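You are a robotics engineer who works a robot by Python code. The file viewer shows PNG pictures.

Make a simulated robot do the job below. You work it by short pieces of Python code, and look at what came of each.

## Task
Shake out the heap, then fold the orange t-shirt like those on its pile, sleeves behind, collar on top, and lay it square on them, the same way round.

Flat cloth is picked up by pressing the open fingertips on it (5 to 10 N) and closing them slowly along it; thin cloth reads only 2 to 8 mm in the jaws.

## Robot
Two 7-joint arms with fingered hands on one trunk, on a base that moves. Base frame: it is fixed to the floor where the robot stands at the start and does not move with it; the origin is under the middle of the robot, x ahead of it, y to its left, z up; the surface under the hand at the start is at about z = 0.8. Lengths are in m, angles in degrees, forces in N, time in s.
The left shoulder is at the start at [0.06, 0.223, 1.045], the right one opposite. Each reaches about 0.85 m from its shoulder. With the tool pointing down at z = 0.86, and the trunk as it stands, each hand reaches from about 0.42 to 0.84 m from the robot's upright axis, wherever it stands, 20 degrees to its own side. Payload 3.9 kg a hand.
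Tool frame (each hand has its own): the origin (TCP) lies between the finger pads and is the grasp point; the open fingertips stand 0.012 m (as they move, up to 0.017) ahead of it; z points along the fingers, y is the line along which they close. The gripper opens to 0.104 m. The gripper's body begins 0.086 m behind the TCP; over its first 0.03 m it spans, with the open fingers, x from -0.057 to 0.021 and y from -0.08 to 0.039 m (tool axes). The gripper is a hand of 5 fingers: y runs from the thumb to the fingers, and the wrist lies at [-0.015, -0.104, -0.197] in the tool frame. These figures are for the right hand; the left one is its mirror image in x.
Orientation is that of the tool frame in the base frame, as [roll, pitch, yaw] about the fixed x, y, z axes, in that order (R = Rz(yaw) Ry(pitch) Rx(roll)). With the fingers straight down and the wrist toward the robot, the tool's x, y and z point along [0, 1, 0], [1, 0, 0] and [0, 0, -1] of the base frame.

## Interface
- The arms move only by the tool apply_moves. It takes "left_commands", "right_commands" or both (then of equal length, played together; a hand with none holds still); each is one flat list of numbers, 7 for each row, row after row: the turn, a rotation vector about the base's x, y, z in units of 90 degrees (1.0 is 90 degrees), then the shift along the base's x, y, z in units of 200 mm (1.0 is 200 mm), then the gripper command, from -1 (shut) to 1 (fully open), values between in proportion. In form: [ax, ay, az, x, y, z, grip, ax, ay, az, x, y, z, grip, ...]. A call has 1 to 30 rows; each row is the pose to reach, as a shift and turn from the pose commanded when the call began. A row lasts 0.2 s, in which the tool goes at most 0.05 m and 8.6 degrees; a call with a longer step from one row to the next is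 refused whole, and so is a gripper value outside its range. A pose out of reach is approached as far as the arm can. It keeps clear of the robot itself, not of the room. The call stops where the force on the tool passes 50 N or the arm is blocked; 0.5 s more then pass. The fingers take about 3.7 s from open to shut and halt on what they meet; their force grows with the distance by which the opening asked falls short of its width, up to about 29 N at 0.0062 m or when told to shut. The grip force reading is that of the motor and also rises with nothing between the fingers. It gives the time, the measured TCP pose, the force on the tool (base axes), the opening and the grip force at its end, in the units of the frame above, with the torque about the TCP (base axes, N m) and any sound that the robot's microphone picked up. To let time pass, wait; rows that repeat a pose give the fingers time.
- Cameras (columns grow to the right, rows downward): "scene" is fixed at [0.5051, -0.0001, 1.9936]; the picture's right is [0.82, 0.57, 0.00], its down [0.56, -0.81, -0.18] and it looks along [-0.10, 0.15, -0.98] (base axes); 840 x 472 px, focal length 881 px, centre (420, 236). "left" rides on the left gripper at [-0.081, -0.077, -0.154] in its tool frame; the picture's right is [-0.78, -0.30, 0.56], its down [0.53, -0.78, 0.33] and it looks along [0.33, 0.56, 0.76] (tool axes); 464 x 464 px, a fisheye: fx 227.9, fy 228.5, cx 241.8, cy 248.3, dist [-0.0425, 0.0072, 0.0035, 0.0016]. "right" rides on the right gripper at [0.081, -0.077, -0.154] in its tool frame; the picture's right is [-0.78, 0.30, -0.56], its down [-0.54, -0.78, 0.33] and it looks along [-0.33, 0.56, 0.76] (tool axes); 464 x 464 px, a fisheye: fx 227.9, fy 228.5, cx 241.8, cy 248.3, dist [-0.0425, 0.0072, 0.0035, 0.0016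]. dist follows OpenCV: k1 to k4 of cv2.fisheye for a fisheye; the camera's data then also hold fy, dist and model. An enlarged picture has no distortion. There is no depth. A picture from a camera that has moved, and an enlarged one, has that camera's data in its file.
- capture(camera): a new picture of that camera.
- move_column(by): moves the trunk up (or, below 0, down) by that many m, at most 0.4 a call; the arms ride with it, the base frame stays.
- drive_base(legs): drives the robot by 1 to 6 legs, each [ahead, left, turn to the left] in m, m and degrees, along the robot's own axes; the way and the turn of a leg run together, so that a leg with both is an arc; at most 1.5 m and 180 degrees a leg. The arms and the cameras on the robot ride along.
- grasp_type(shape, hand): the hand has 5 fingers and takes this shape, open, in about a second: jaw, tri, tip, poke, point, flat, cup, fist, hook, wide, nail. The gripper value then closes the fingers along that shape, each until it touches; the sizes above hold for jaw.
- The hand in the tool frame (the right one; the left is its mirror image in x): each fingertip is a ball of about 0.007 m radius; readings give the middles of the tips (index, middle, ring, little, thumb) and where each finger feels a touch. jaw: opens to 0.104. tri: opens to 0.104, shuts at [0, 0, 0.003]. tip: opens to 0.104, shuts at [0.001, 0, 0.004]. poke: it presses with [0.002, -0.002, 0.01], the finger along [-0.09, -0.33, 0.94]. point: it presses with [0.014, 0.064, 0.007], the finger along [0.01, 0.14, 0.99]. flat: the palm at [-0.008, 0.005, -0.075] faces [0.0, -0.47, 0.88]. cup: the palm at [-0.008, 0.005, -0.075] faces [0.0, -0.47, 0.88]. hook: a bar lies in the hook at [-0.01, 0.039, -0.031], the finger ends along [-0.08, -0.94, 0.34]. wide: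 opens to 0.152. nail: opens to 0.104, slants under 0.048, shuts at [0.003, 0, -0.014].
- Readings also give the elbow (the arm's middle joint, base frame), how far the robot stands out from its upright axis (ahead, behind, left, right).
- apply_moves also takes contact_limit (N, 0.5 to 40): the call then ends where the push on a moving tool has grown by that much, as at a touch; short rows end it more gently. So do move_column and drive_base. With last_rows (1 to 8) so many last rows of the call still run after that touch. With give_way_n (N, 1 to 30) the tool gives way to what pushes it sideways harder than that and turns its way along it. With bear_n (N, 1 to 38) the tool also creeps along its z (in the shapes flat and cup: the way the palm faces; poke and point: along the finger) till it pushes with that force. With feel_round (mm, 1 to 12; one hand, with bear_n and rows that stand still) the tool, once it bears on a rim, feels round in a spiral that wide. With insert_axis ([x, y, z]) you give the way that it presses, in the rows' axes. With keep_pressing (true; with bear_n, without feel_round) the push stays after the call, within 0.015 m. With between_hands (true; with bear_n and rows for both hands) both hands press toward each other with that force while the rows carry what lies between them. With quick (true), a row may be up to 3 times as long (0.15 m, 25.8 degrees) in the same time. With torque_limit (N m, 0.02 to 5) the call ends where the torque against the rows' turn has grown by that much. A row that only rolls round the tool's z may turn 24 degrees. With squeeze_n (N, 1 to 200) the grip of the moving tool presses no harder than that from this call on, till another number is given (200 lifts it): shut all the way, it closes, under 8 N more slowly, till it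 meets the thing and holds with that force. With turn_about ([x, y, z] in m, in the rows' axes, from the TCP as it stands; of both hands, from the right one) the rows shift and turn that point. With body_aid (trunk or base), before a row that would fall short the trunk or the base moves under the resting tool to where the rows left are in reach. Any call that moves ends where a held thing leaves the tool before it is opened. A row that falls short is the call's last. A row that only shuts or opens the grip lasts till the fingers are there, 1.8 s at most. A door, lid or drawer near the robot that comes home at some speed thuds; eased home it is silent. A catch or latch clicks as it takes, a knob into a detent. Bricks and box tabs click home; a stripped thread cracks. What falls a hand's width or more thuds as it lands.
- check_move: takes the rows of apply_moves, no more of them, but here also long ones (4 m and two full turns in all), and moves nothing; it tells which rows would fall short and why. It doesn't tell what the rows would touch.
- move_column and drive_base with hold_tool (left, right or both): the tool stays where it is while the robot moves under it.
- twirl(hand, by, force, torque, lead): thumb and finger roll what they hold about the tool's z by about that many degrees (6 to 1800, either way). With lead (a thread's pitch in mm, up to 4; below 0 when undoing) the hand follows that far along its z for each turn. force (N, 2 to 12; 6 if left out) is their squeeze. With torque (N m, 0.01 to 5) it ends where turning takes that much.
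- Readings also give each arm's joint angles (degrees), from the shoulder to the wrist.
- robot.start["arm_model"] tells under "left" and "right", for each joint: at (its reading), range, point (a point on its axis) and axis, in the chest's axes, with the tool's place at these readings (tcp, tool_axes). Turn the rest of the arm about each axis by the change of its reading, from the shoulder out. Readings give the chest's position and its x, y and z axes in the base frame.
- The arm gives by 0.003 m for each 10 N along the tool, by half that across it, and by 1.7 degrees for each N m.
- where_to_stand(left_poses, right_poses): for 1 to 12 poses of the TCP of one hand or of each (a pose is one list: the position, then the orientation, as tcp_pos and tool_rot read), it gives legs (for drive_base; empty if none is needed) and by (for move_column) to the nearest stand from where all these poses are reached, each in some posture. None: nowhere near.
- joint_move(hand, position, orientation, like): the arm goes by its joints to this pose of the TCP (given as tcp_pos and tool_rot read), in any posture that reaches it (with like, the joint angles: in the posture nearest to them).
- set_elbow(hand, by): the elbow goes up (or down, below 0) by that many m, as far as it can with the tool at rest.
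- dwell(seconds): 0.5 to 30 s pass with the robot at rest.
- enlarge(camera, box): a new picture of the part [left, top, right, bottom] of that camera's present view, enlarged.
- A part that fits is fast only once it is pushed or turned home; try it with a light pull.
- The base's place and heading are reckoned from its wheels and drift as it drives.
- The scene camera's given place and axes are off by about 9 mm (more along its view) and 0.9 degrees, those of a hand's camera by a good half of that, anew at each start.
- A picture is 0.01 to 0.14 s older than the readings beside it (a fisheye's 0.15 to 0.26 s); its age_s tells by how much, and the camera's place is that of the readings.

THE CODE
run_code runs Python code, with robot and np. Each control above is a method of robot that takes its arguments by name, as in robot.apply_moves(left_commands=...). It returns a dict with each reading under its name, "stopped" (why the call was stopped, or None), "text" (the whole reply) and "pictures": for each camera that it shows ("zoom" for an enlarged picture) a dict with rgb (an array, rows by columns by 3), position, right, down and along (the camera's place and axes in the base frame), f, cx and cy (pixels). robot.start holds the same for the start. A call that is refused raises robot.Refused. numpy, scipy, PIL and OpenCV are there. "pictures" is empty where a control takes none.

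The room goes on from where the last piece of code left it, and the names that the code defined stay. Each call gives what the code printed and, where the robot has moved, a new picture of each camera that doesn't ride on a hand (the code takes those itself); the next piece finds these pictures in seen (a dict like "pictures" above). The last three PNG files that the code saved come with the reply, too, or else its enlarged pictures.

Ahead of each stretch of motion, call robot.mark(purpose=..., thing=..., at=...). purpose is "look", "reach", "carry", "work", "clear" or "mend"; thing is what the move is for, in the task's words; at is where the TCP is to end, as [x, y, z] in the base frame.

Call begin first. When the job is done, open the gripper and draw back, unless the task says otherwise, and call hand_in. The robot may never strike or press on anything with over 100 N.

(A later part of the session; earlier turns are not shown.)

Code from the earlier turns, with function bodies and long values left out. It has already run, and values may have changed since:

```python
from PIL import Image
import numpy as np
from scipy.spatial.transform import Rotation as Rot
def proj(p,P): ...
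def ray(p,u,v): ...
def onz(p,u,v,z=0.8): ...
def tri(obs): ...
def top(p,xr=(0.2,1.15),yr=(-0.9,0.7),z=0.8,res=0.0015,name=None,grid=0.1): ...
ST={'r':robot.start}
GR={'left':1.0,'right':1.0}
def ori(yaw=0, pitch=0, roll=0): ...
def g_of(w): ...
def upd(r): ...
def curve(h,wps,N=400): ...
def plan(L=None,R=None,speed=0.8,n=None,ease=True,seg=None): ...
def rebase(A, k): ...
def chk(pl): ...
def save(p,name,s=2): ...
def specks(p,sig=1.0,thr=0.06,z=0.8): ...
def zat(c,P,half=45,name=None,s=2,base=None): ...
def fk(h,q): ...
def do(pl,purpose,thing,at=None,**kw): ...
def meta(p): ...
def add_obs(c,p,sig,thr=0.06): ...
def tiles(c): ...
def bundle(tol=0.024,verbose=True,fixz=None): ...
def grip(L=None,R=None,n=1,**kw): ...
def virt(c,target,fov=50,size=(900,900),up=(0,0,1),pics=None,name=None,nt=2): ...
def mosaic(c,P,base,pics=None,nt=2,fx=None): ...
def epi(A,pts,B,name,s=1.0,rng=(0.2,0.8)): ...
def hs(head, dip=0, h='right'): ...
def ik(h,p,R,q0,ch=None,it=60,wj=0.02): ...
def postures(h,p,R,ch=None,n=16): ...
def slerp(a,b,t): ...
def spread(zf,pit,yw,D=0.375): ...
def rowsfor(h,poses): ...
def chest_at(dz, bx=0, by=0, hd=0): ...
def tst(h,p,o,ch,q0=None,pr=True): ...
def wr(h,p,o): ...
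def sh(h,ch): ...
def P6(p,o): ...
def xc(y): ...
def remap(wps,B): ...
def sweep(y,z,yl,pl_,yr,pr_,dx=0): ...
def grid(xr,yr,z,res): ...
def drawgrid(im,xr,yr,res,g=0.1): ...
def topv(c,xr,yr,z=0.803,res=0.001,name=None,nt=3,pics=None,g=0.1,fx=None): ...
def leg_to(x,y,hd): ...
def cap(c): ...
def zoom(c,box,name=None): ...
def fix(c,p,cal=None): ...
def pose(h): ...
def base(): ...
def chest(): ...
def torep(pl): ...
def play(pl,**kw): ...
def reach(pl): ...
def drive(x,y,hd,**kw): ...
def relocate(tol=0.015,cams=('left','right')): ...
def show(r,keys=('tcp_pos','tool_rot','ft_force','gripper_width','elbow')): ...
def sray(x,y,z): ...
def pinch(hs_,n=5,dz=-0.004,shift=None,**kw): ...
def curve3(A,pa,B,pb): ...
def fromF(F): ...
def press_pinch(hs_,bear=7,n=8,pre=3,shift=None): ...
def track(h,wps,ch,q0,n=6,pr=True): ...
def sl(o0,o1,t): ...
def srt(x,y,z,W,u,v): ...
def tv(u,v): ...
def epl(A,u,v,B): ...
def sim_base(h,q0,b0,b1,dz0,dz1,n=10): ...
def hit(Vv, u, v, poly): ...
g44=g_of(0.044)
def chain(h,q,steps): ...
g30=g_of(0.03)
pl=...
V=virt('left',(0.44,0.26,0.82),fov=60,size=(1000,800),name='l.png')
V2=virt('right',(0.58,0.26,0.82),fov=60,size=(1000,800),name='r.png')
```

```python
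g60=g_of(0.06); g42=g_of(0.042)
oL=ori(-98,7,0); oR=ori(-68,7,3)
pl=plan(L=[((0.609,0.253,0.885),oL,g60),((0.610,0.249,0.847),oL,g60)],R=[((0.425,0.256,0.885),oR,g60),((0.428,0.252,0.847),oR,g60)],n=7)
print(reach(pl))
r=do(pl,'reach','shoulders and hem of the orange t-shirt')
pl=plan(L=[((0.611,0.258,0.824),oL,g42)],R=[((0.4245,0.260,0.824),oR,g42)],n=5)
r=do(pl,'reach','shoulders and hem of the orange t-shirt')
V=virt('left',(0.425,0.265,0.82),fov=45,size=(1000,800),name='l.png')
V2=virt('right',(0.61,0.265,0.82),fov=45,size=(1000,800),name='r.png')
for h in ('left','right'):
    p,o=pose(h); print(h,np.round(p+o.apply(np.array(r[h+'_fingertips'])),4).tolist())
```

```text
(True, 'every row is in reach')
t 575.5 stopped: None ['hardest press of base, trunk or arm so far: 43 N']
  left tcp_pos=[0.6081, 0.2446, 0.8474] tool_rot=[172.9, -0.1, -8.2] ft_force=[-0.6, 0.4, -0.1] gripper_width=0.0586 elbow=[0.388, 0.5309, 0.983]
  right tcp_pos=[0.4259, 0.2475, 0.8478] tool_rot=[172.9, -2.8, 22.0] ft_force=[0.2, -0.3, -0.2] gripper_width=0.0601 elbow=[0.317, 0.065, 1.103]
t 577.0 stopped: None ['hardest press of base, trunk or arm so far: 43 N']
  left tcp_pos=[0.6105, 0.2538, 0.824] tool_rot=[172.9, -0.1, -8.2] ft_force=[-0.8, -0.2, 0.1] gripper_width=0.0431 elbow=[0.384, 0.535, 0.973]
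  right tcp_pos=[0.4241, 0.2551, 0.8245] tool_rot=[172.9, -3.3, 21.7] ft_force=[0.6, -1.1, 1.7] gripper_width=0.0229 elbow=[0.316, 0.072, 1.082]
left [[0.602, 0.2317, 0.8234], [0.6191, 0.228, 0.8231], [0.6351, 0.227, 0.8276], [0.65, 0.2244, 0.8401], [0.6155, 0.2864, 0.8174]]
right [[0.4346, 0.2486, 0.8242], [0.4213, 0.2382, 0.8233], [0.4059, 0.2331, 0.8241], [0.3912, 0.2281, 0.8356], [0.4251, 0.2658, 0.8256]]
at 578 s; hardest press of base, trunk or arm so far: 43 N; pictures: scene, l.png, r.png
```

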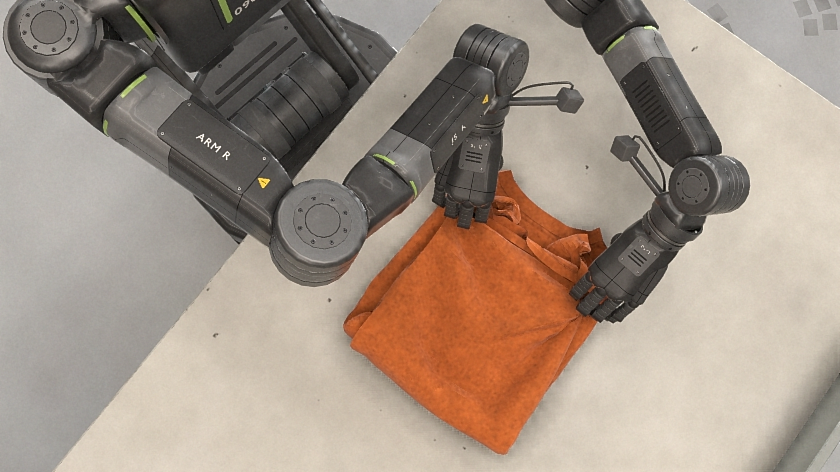

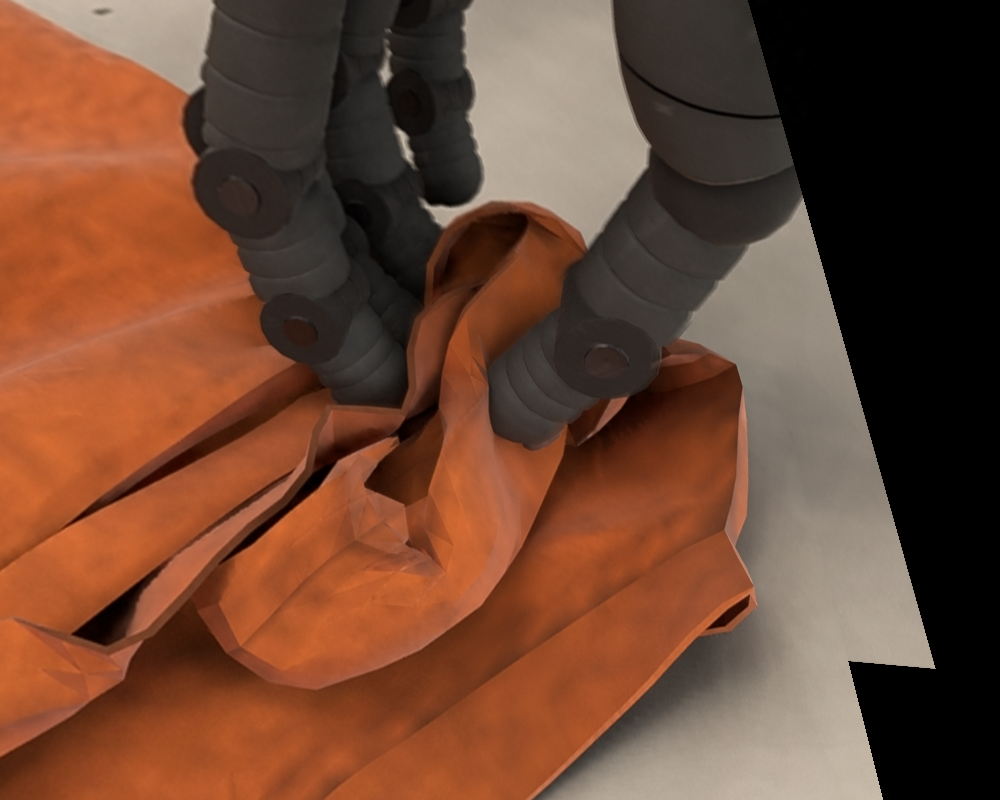

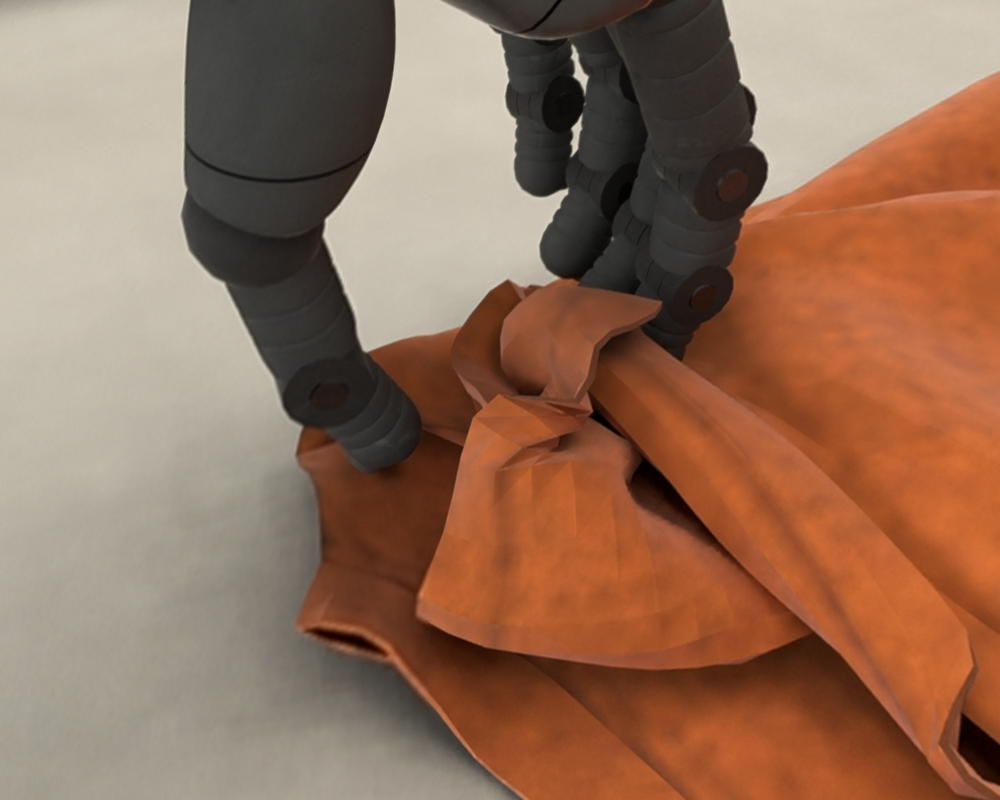

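```python
robot.mark(purpose='mend',thing='shoulder and hem of the orange t-shirt',at=[0.4245,0.26,0.824])
r=grip(R=g_of(0.046))
for h in ('left','right'):
    p,o=pose(h); print(h,np.round(p+o.apply(np.array(r[h+'_fingertips'])),4).tolist())
V=virt('left',(0.425,0.265,0.82),fov=45,size=(1000,800),name='l.png')
V2=virt('right',(0.42,0.265,0.82),fov=50,size=(1000,800),name='r.png')
```

```text
t 579.6 stopped: None ['hardest press of base, trunk or arm so far: 43 N']
  left tcp_pos=[0.6105, 0.2536, 0.8241] tool_rot=[172.9, -0.1, -8.2] ft_force=[-0.5, 0.2, 0.0] gripper_width=0.0431 elbow=[0.384, 0.534, 0.974]
  right tcp_pos=[0.4236, 0.2562, 0.8242] tool_rot=[173.0, -3.3, 21.7] ft_force=[0.1, 0.4, 0.9] gripper_width=0.0493 elbow=[0.316, 0.073, 1.081]
left [[0.602, 0.2315, 0.8235], [0.6191, 0.2278, 0.8232], [0.6351, 0.2268, 0.8277], [0.65, 0.2242, 0.8402], [0.6155, 0.2862, 0.8175]]
right [[0.4431, 0.2309, 0.8254], [0.4276, 0.2239, 0.8234], [0.4097, 0.2218, 0.8251], [0.3968, 0.2156, 0.8387], [0.4146, 0.2881, 0.8173]]
at 581 s; hardest press of base, trunk or arm so far: 43 N; pictures: scene, l.png, r.png
```

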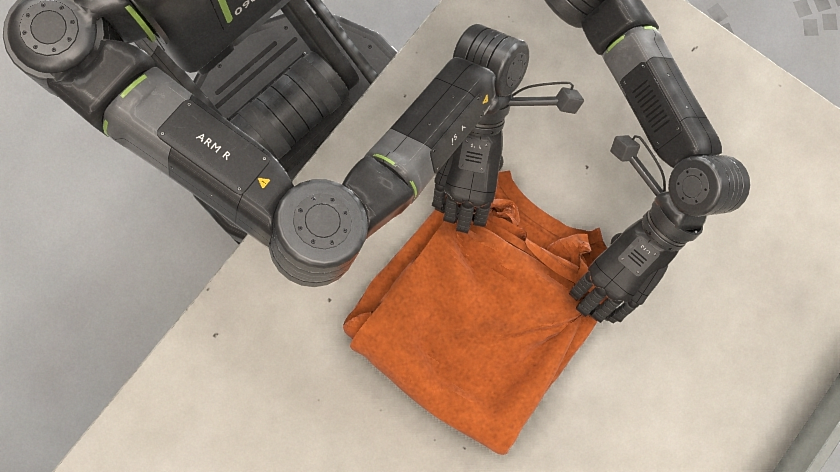

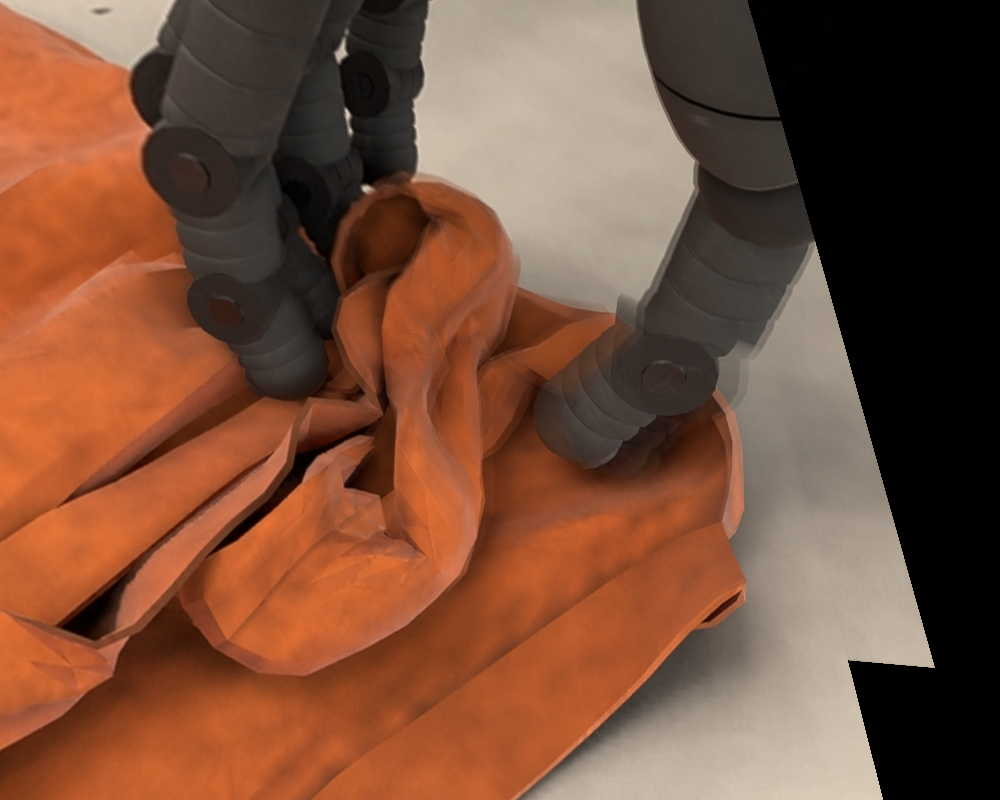

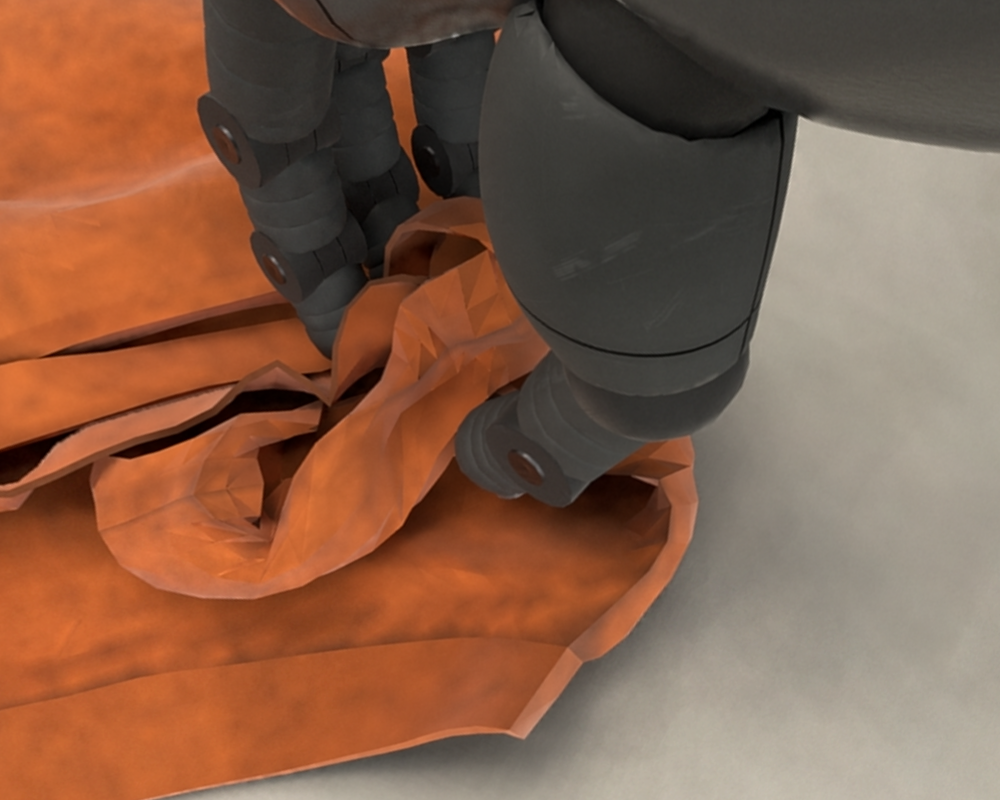

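```python
def tilt_pinch(spec,bear=8,n=10,pre=3):
    pl={}
    for h,(yaw,roll,p0,p1,p2,sh_) in spec.items():
        P,R0=pose(h); A=[]
        fw=Rot.from_euler('z',yaw,degrees=True).apply([1,0,0])
        for i in range(pre+n+1):
            if i<pre: pit=p0+(p1-p0)*min(1,(i+1)/2); t=0
            else: t=min(1,(i-pre+1)/n); pit=p1+(p2-p1)*min(1,t*1.3)
            A.append(np.r_[(ori(yaw,pit,roll)*R0.inv()).as_rotvec()/(np.pi/2),-fw*sh_*t/0.2,GR[h]+(-1-GR[h])*t])
        pl[h]=np.array(A)
    r=play(pl,bear_n=bear)
    for h in spec:
        p,o=pose(h); print(h,np.round(p,4),r[h+'_finger_force'],np.round(p+o.apply(np.array(r[h+'_fingertips'])),4).tolist())
    return r
robot.mark(purpose='reach',thing='shoulders and hem of the orange t-shirt',at=[0.612,0.266,0.816])
r=tilt_pinch({'left':(-98,0,7,10.5,17,0.008),'right':(-68,3,7,11.5,18,0.008)},bear=8,n=10)
V=virt('left',(0.425,0.265,0.82),fov=45,size=(1000,800),name='l.png')
V2=virt('right',(0.61,0.265,0.82),fov=45,size=(1000,800),name='r.png')
```

```text
t 584.0 stopped: None ['hardest press of base, trunk or arm so far: 43 N']
  left tcp_pos=[0.611, 0.2565, 0.816] tool_rot=[162.6, 0.1, -8.0] ft_force=[-0.4, -2.6, 9.6] gripper_width=0.0124 elbow=[0.374, 0.541, 0.956]
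  right tcp_pos=[0.4237, 0.2593, 0.8165] tool_rot=[161.2, -2.9, 22.1] ft_force=[0.6, -2.2, 9.1] gripper_width=0.013 elbow=[0.315, 0.126, 1.094]
left [0.6124 0.2609 0.816 ] 29.3 [[0.6016, 0.2461, 0.8164], [0.622, 0.2445, 0.8158], [0.6388, 0.2463, 0.8186], [0.6536, 0.2486, 0.8308], [0.6086, 0.2646, 0.8162]]
right [0.4251 0.2634 0.8165] 28.6 [[0.4361, 0.2513, 0.8183], [0.4206, 0.2439, 0.8173], [0.403, 0.2435, 0.8175], [0.3885, 0.2412, 0.8293], [0.4257, 0.2648, 0.818]]
at 585 s; hardest press of base, trunk or arm so far: 43 N; pictures: scene, l.png, r.png
```

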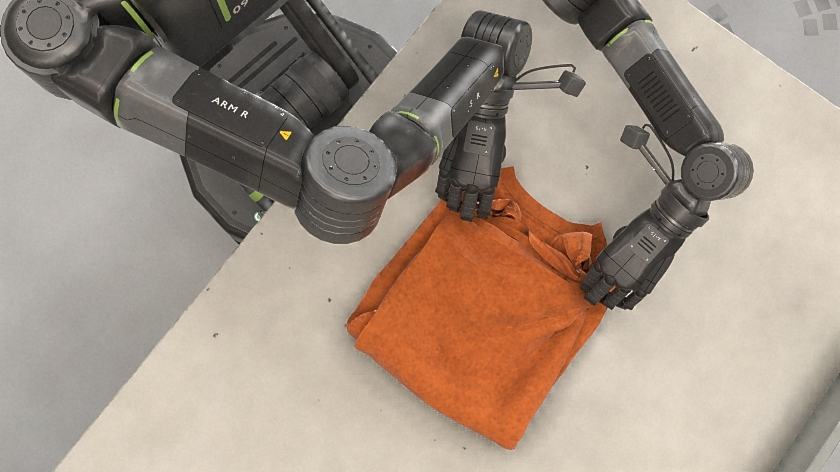

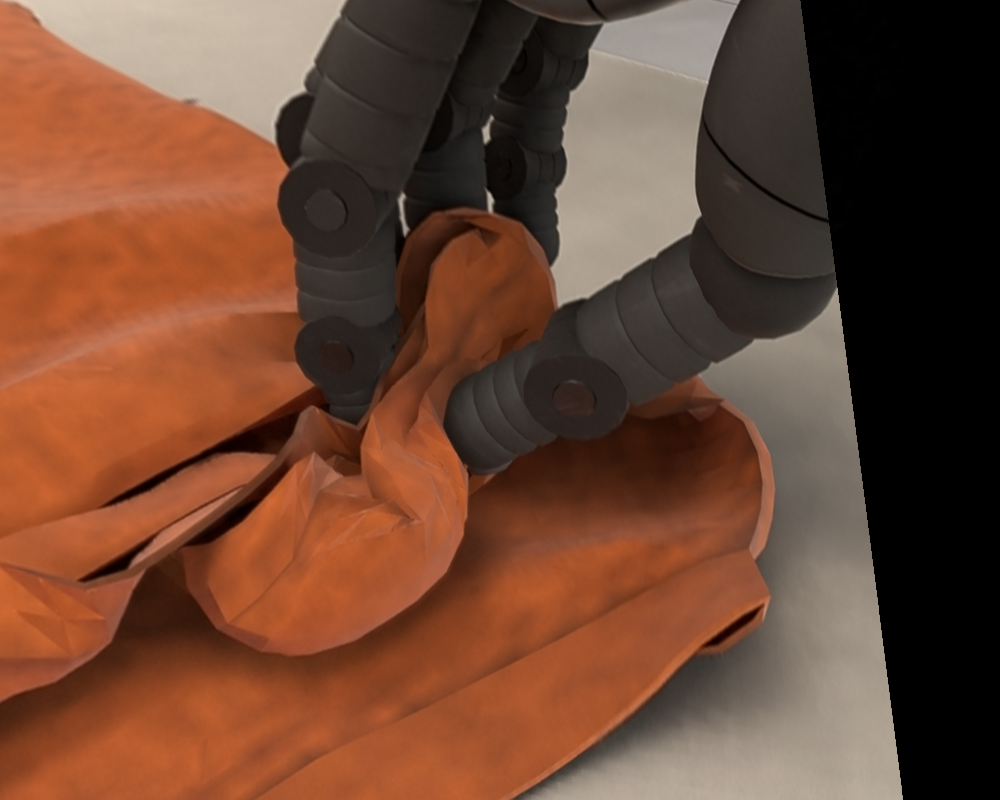

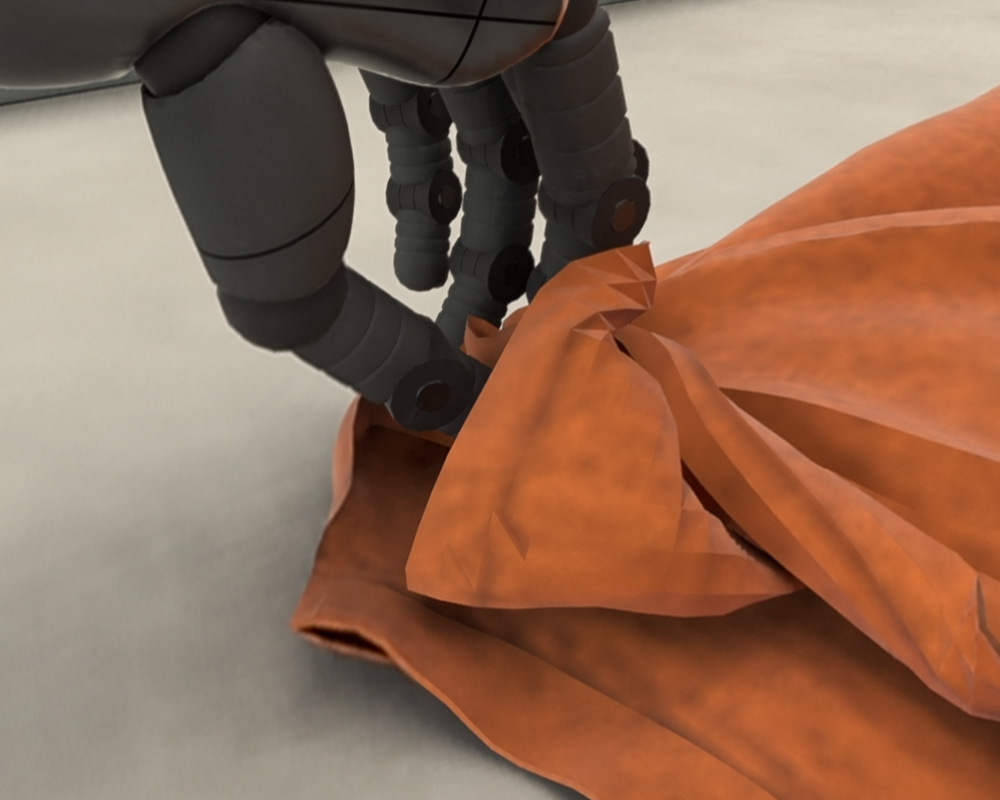

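```python
pL,oL=pose('left'); pR,oR=pose('right')
pl=plan(L=[(pL+[0,-0.006,0.036],ori(-98,10,0),-1)],R=[(pR+[0,-0.006,0.036],ori(-68,10,3),-1)],speed=0.3)
r=do(pl,'carry','orange t-shirt')
V=virt('left',(0.425,0.265,0.83),fov=50,size=(1000,800),name='l.png')
V2=virt('right',(0.61,0.265,0.83),fov=50,size=(1000,800),name='r.png')
```

```text
t 590.5 stopped: None ['hardest press of base, trunk or arm so far: 43 N']
  left tcp_pos=[0.6105, 0.2537, 0.845] tool_rot=[170.8, 0.2, -8.0] ft_force=[-1.2, -0.1, -0.5] gripper_width=0.0081 elbow=[0.385, 0.538, 0.978]
  right tcp_pos=[0.4222, 0.2553, 0.848] tool_rot=[170.8, -2.9, 21.8] ft_force=[0.6, -0.3, -0.3] gripper_width=0.0105 elbow=[0.318, 0.082, 1.112]
at 591 s; hardest press of base, trunk or arm so far: 43 N; pictures: scene, l.png, r.png
```

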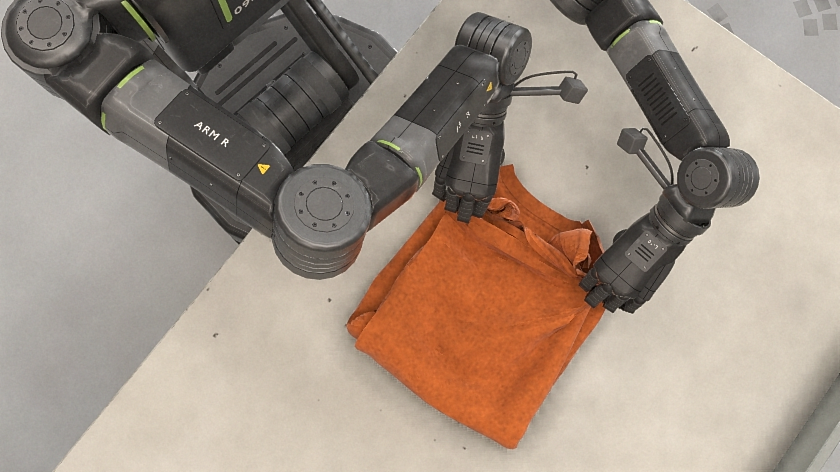

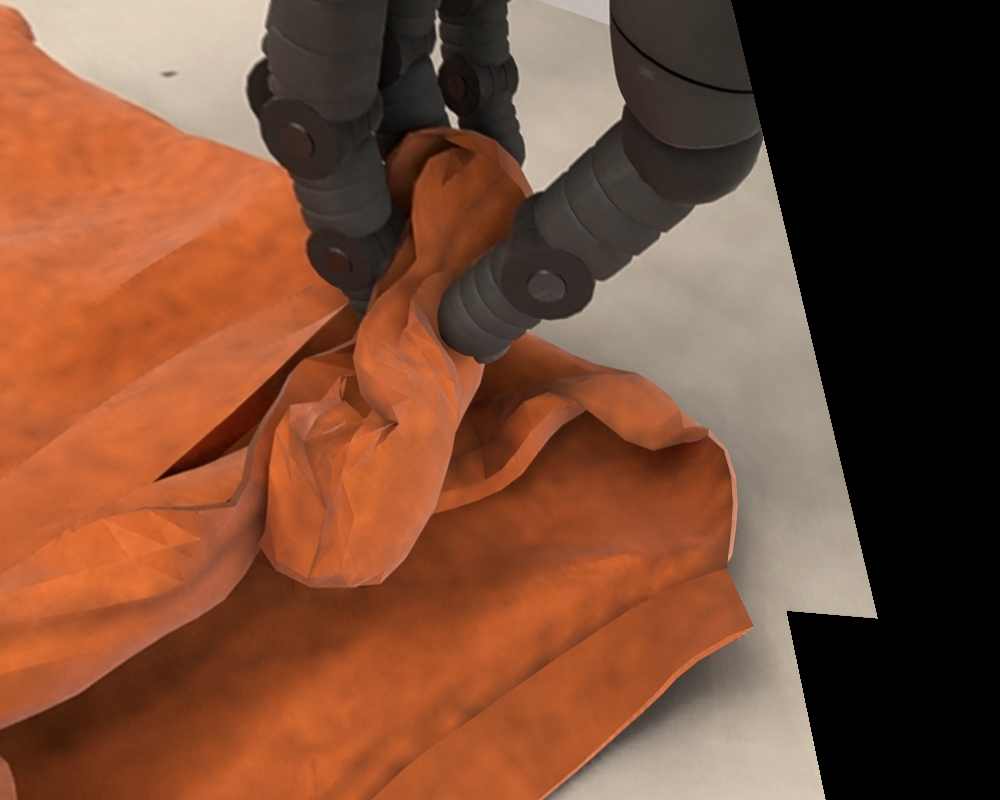

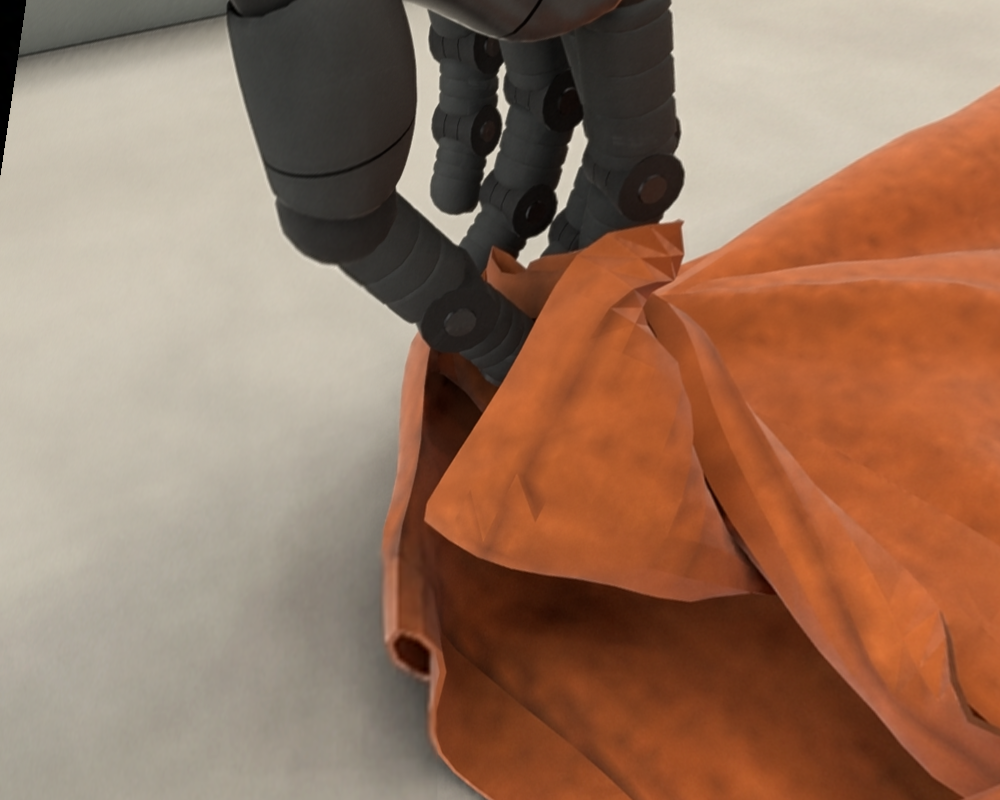

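```python
V=virt('left',(0.61,0.275,0.825),fov=45,size=(1000,800),name='l.png')
V2=virt('right',(0.42,0.275,0.825),fov=45,size=(1000,800),name='r.png')
a=topv('scene',(0.33,0.70),(-0.08,0.38),z=0.815,res=0.0005,name='t.png',g=0.05)
print(ST['r']['left_fingertips'],ST['r']['right_fingertips'])
```

```text
[[-0.0053, 0.0144, 0.0046], [0.0104, 0.0136, 0.0043], [0.0289, 0.0061, 0.0], [0.042, 0.0079, -0.0126], [-0.0051, -0.0032, 0.0001]] [[0.0002, 0.0151, 0.0046], [-0.0116, 0.013, 0.0043], [-0.0269, 0.0086, 0.0001], [-0.0426, 0.0102, -0.0116], [0.0013, -0.001, -0.0014]]
at 591 s; hardest press of base, trunk or arm so far: 43 N; pictures: l.png, r.png, t.png
```

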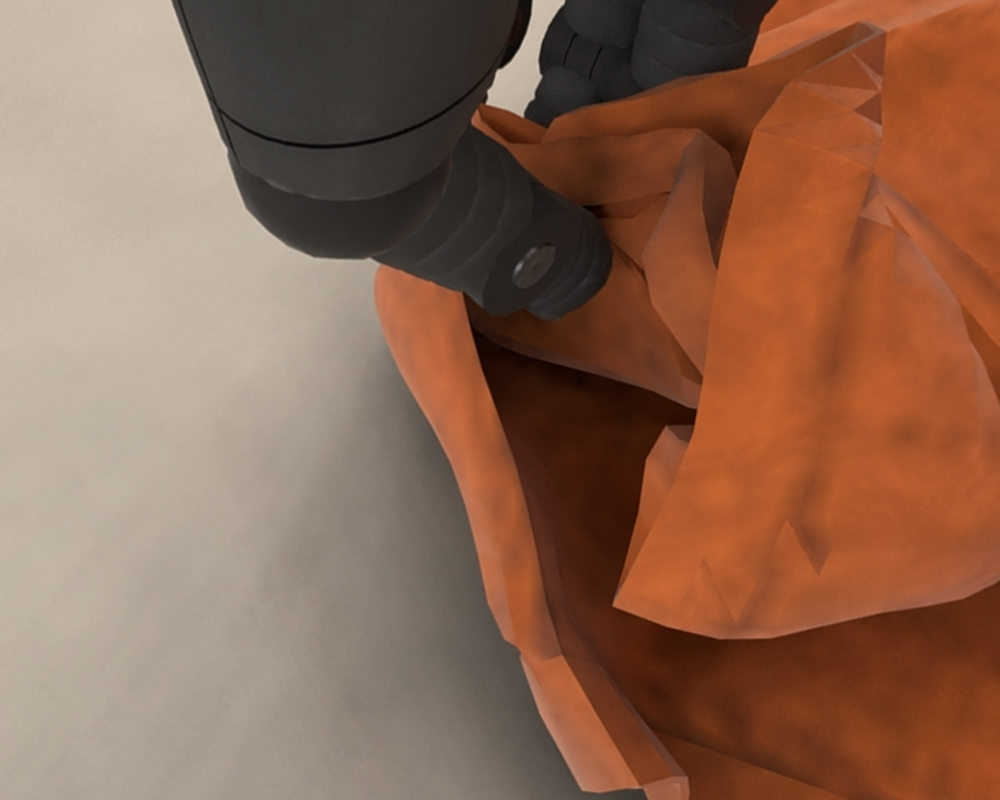

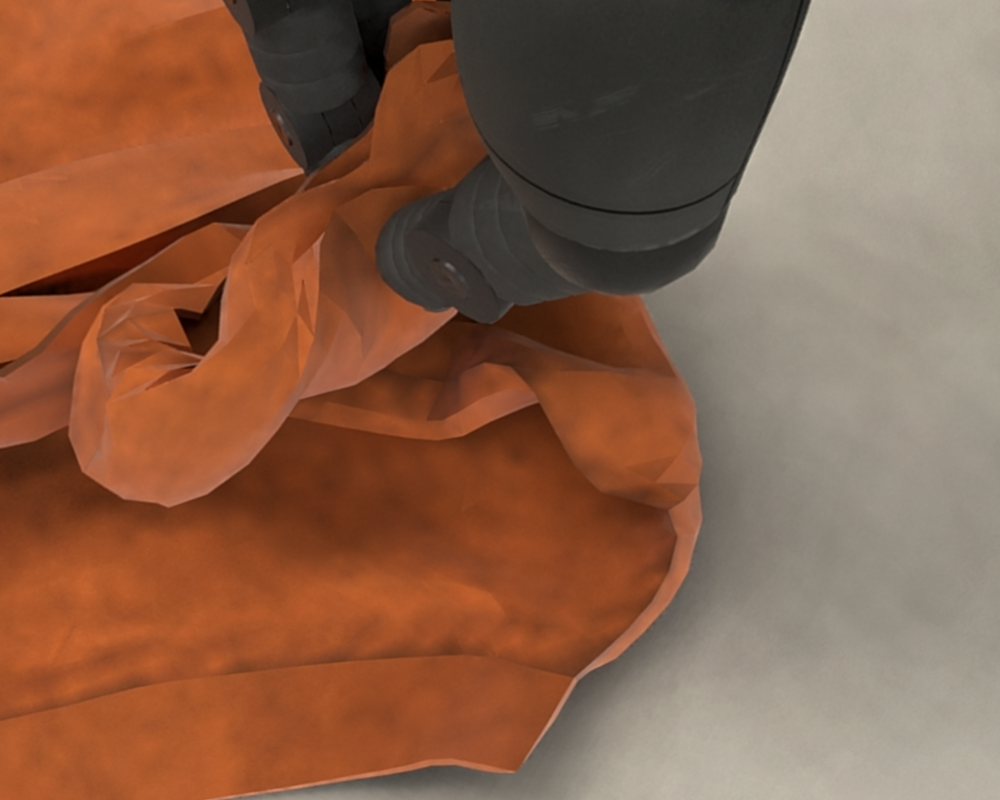

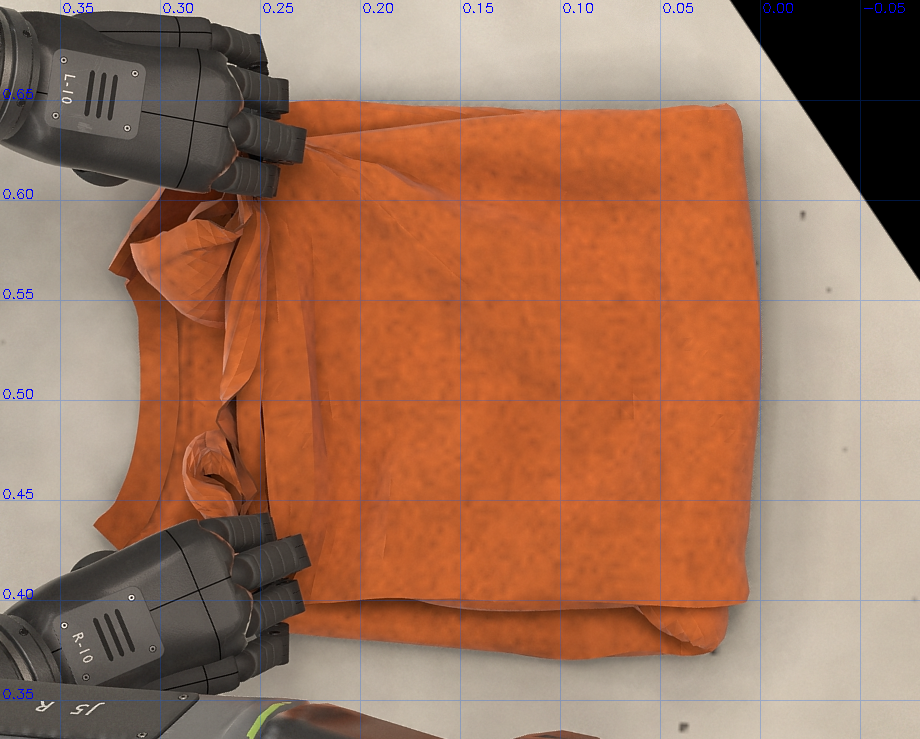

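```python
g56=g_of(0.056)
oL=ori(-98,9,0); oR=ori(-68,9,3)
pl=plan(L=[((0.614,0.259,0.826),oL,-1)],R=[((0.4235,0.258,0.826),oR,-1)],speed=0.3)
r=do(pl,'mend','shoulders and hem of the orange t-shirt')
pl=plan(L=[((0.613,0.259,0.826),oL,g56)],R=[((0.425,0.261,0.826),oR,g56)],n=10,ease=False)
r=do(pl,'mend','shoulders and hem of the orange t-shirt')
def tips(h):
    p,o=pose(h); return np.round(p+o.apply(np.array(ST['r'][h+'_fingertips'])),4)
for h in ('left','right'): print(h,tips(h).tolist())
V=virt('left',(0.425,0.27,0.82),fov=45,size=(900,700),name='l.png'); V2=virt('right',(0.61,0.27,0.82),fov=45,size=(900,700),name='r.png')
Va=virt('left',(0.61,0.275,0.815),fov=45,size=(900,700)); Vb=virt('right',(0.42,0.275,0.815),fov=45,size=(900,700))
Image.fromarray(np.hstack([Va['rgb'],V2['rgb']])).save('l.png'); Image.fromarray(np.hstack([V['rgb'],Vb['rgb']])).save('r.png')
```

```text
t 591.5 stopped: None ['hardest press of base, trunk or arm so far: 43 N']
  left tcp_pos=[0.6125, 0.2535, 0.828] tool_rot=[170.6, 0.2, -8.0] ft_force=[-1.6, 0.0, 1.3] gripper_width=0.0071 elbow=[0.383, 0.533, 0.974]
  right tcp_pos=[0.4224, 0.2542, 0.8275] tool_rot=[170.6, -3.0, 21.8] ft_force=[1.1, 0.4, 1.4] gripper_width=0.0102 elbow=[0.317, 0.081, 1.091]
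t 595.7 stopped: None ['hardest press of base, trunk or arm so far: 43 N']
  left tcp_pos=[0.6126, 0.2549, 0.8242] tool_rot=[170.9, -0.1, -8.0] ft_force=[-0.7, 0.1, 0.2] gripper_width=0.0546 elbow=[0.382, 0.535, 0.972]
  right tcp_pos=[0.4237, 0.2559, 0.8249] tool_rot=[171.3, -3.2, 21.7] ft_force=[0.4, 0.1, 0.3] gripper_width=0.0546 elbow=[0.317, 0.081, 1.089]
left [[0.6036, 0.2246, 0.8246], [0.6197, 0.223, 0.8258], [0.6368, 0.2214, 0.8303], [0.6511, 0.2185, 0.8411], [0.6191, 0.2931, 0.8157]]
right [[0.4436, 0.2309, 0.8258], [0.4275, 0.2238, 0.8254], [0.4108, 0.2175, 0.8274], [0.3966, 0.2108, 0.8394], [0.4126, 0.2926, 0.8164]]
at 596 s; hardest press of base, trunk or arm so far: 43 N; pictures: scene, l.png, r.png
```

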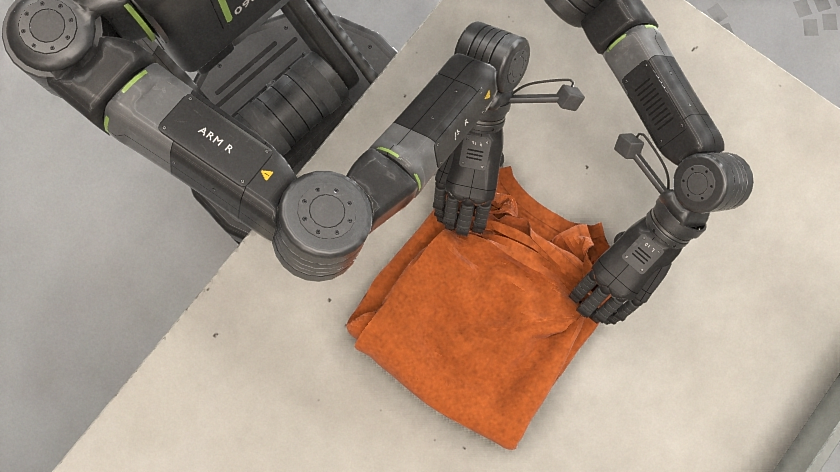

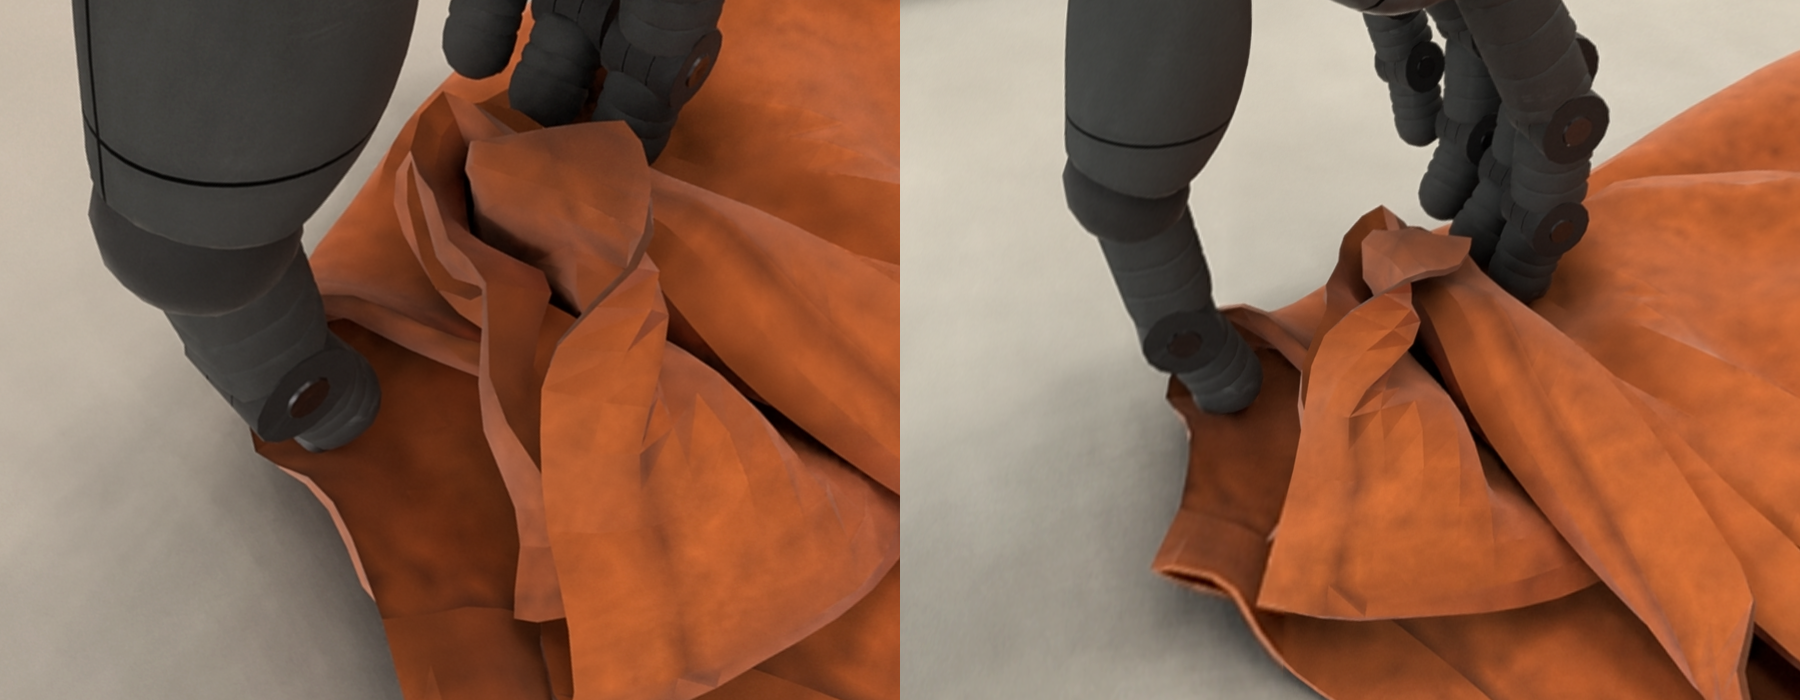

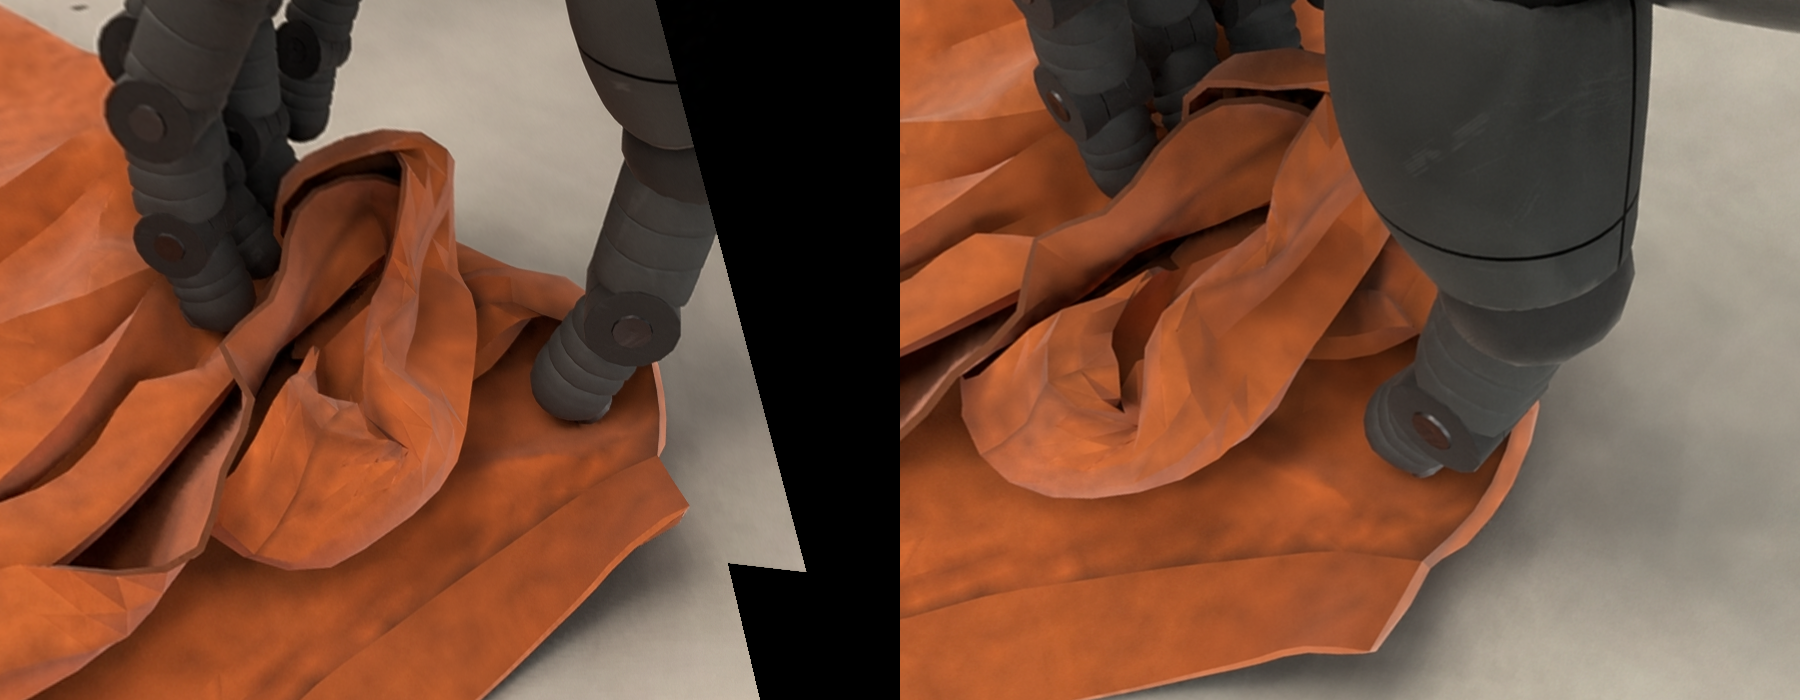

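```python
pl=plan(L=[((0.612,0.2565,0.8165),ori(-98,11.5,0),g56)],R=[((0.426,0.259,0.8165),ori(-68,11.5,3),g56)],n=4)
r=do(pl,'mend','shoulders and hem of the orange t-shirt')
for h in ('left','right'): print(h,pose(h)[0],tips(h).tolist(),r.get(h+'_touch'),r[h+'_torque'])
```

```text
t 597.1 stopped: None ['hardest press of base, trunk or arm so far: 43 N']
  left tcp_pos=[0.61, 0.2524, 0.8196] tool_rot=[168.6, -0.2, -8.2] ft_force=[0.1, 1.3, 5.0] gripper_width=0.0552 elbow=[0.379, 0.535, 0.966]
  right tcp_pos=[0.4245, 0.2567, 0.8203] tool_rot=[168.7, -2.8, 22.3] ft_force=[-1.2, 0.7, 9.1] gripper_width=0.0552 elbow=[0.317, 0.09, 1.086]
left [0.61139261 0.25682743 0.8196    ] [[0.6009, 0.2222, 0.8214], [0.617, 0.2206, 0.8226], [0.6341, 0.219, 0.8271], [0.6484, 0.2166, 0.8379], [0.617, 0.291, 0.81]] None [0.15, -0.09, 0.06]
right [0.42588599 0.26083182 0.8203    ] [[0.4438, 0.23, 0.8237], [0.4303, 0.2241, 0.8232], [0.4119, 0.2183, 0.8245], [0.3977, 0.2121, 0.8367], [0.4135, 0.2924, 0.8107]] None [0.29, 0.08, 0.03]
at 597 s; hardest press of base, trunk or arm so far: 43 N; pictures: scene
```

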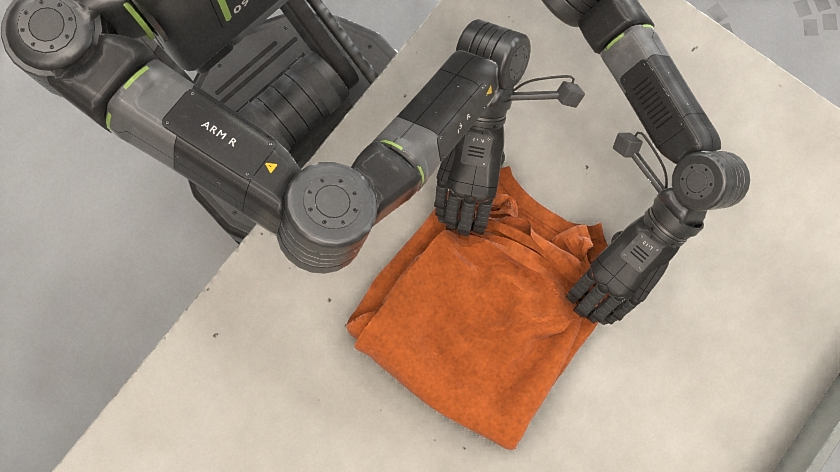

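```python
zs=[0.8150,0.8149,0.8147,0.8140,0.8131,0.8120,0.8108,0.8100,0.8100,0.8100,0.8100,0.8100]
ps=[8.5,10,12,14.5,17.5,20,22.5,24,24,24,24,24]
ws=np.clip(0.056-0.0056*np.arange(12),0,1)
pl={}
for h,yaw,roll,dz0 in (('left',-98,0,-0.0005),('right',-68,3,0.0)):
    R0=ori(yaw,11.5,roll); A=[]
    for z,p,w in zip(zs,ps,ws): A.append(np.r_[(ori(yaw,p,roll)*R0.inv()).as_rotvec()/(np.pi/2),0,0,(z-0.8167+dz0)/0.2,g_of(w)])
    pl[h]=np.array(A)
robot.mark(purpose='mend',thing='shoulders and hem of the orange t-shirt',at=[0.612,0.257,0.812])
r=play(pl)
for h in ('left','right'): print(h,pose(h)[0],tips(h).tolist(),r.get(h+'_touch'),r[h+'_torque'])
def four(tl,tr,fov=45):
    V=virt('left',tr,fov=fov,size=(900,700)); V2=virt('right',tl,fov=fov,size=(900,700))
    Va=virt('left',tl,fov=fov,size=(900,700)); Vb=virt('right',tr,fov=fov,size=(900,700))
    Image.fromarray(np.hstack([Va['rgb'],V2['rgb']])).save('l.png'); Image.fromarray(np.hstack([V['rgb'],Vb['rgb']])).save('r.png')
four((0.61,0.265,0.82),(0.425,0.265,0.82))
```

```text
t 600.4 stopped: None ['hardest press of base, trunk or arm so far: 43 N']
  left tcp_pos=[0.6094, 0.2511, 0.8147] tool_rot=[155.8, -0.4, -8.5] ft_force=[-2.7, -0.8, 6.9] gripper_width=0.0099 elbow=[0.369, 0.538, 0.948]
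  right tcp_pos=[0.4258, 0.2537, 0.8155] tool_rot=[155.3, -3.0, 22.3] ft_force=[0.5, -3.1, 11.6] gripper_width=0.0102 elbow=[0.312, 0.15, 1.107]
left [0.61079468 0.25552648 0.8147    ] [[0.6037, 0.2415, 0.8171], [0.6189, 0.2381, 0.8169], [0.6375, 0.2426, 0.8179], [0.6513, 0.2447, 0.8301], [0.6093, 0.2593, 0.8129]] None [-0.14, -0.06, 0.02]
right [0.42719077 0.2578339  0.8155    ] [[0.4418, 0.2475, 0.8184], [0.423, 0.2393, 0.8177], [0.4044, 0.2382, 0.8168], [0.3874, 0.2378, 0.8283], [0.4306, 0.2619, 0.8143]] None [-0.23, -0.04, 0.0]
at 602 s; hardest press of base, trunk or arm so far: 43 N; pictures: scene, l.png, r.png
```

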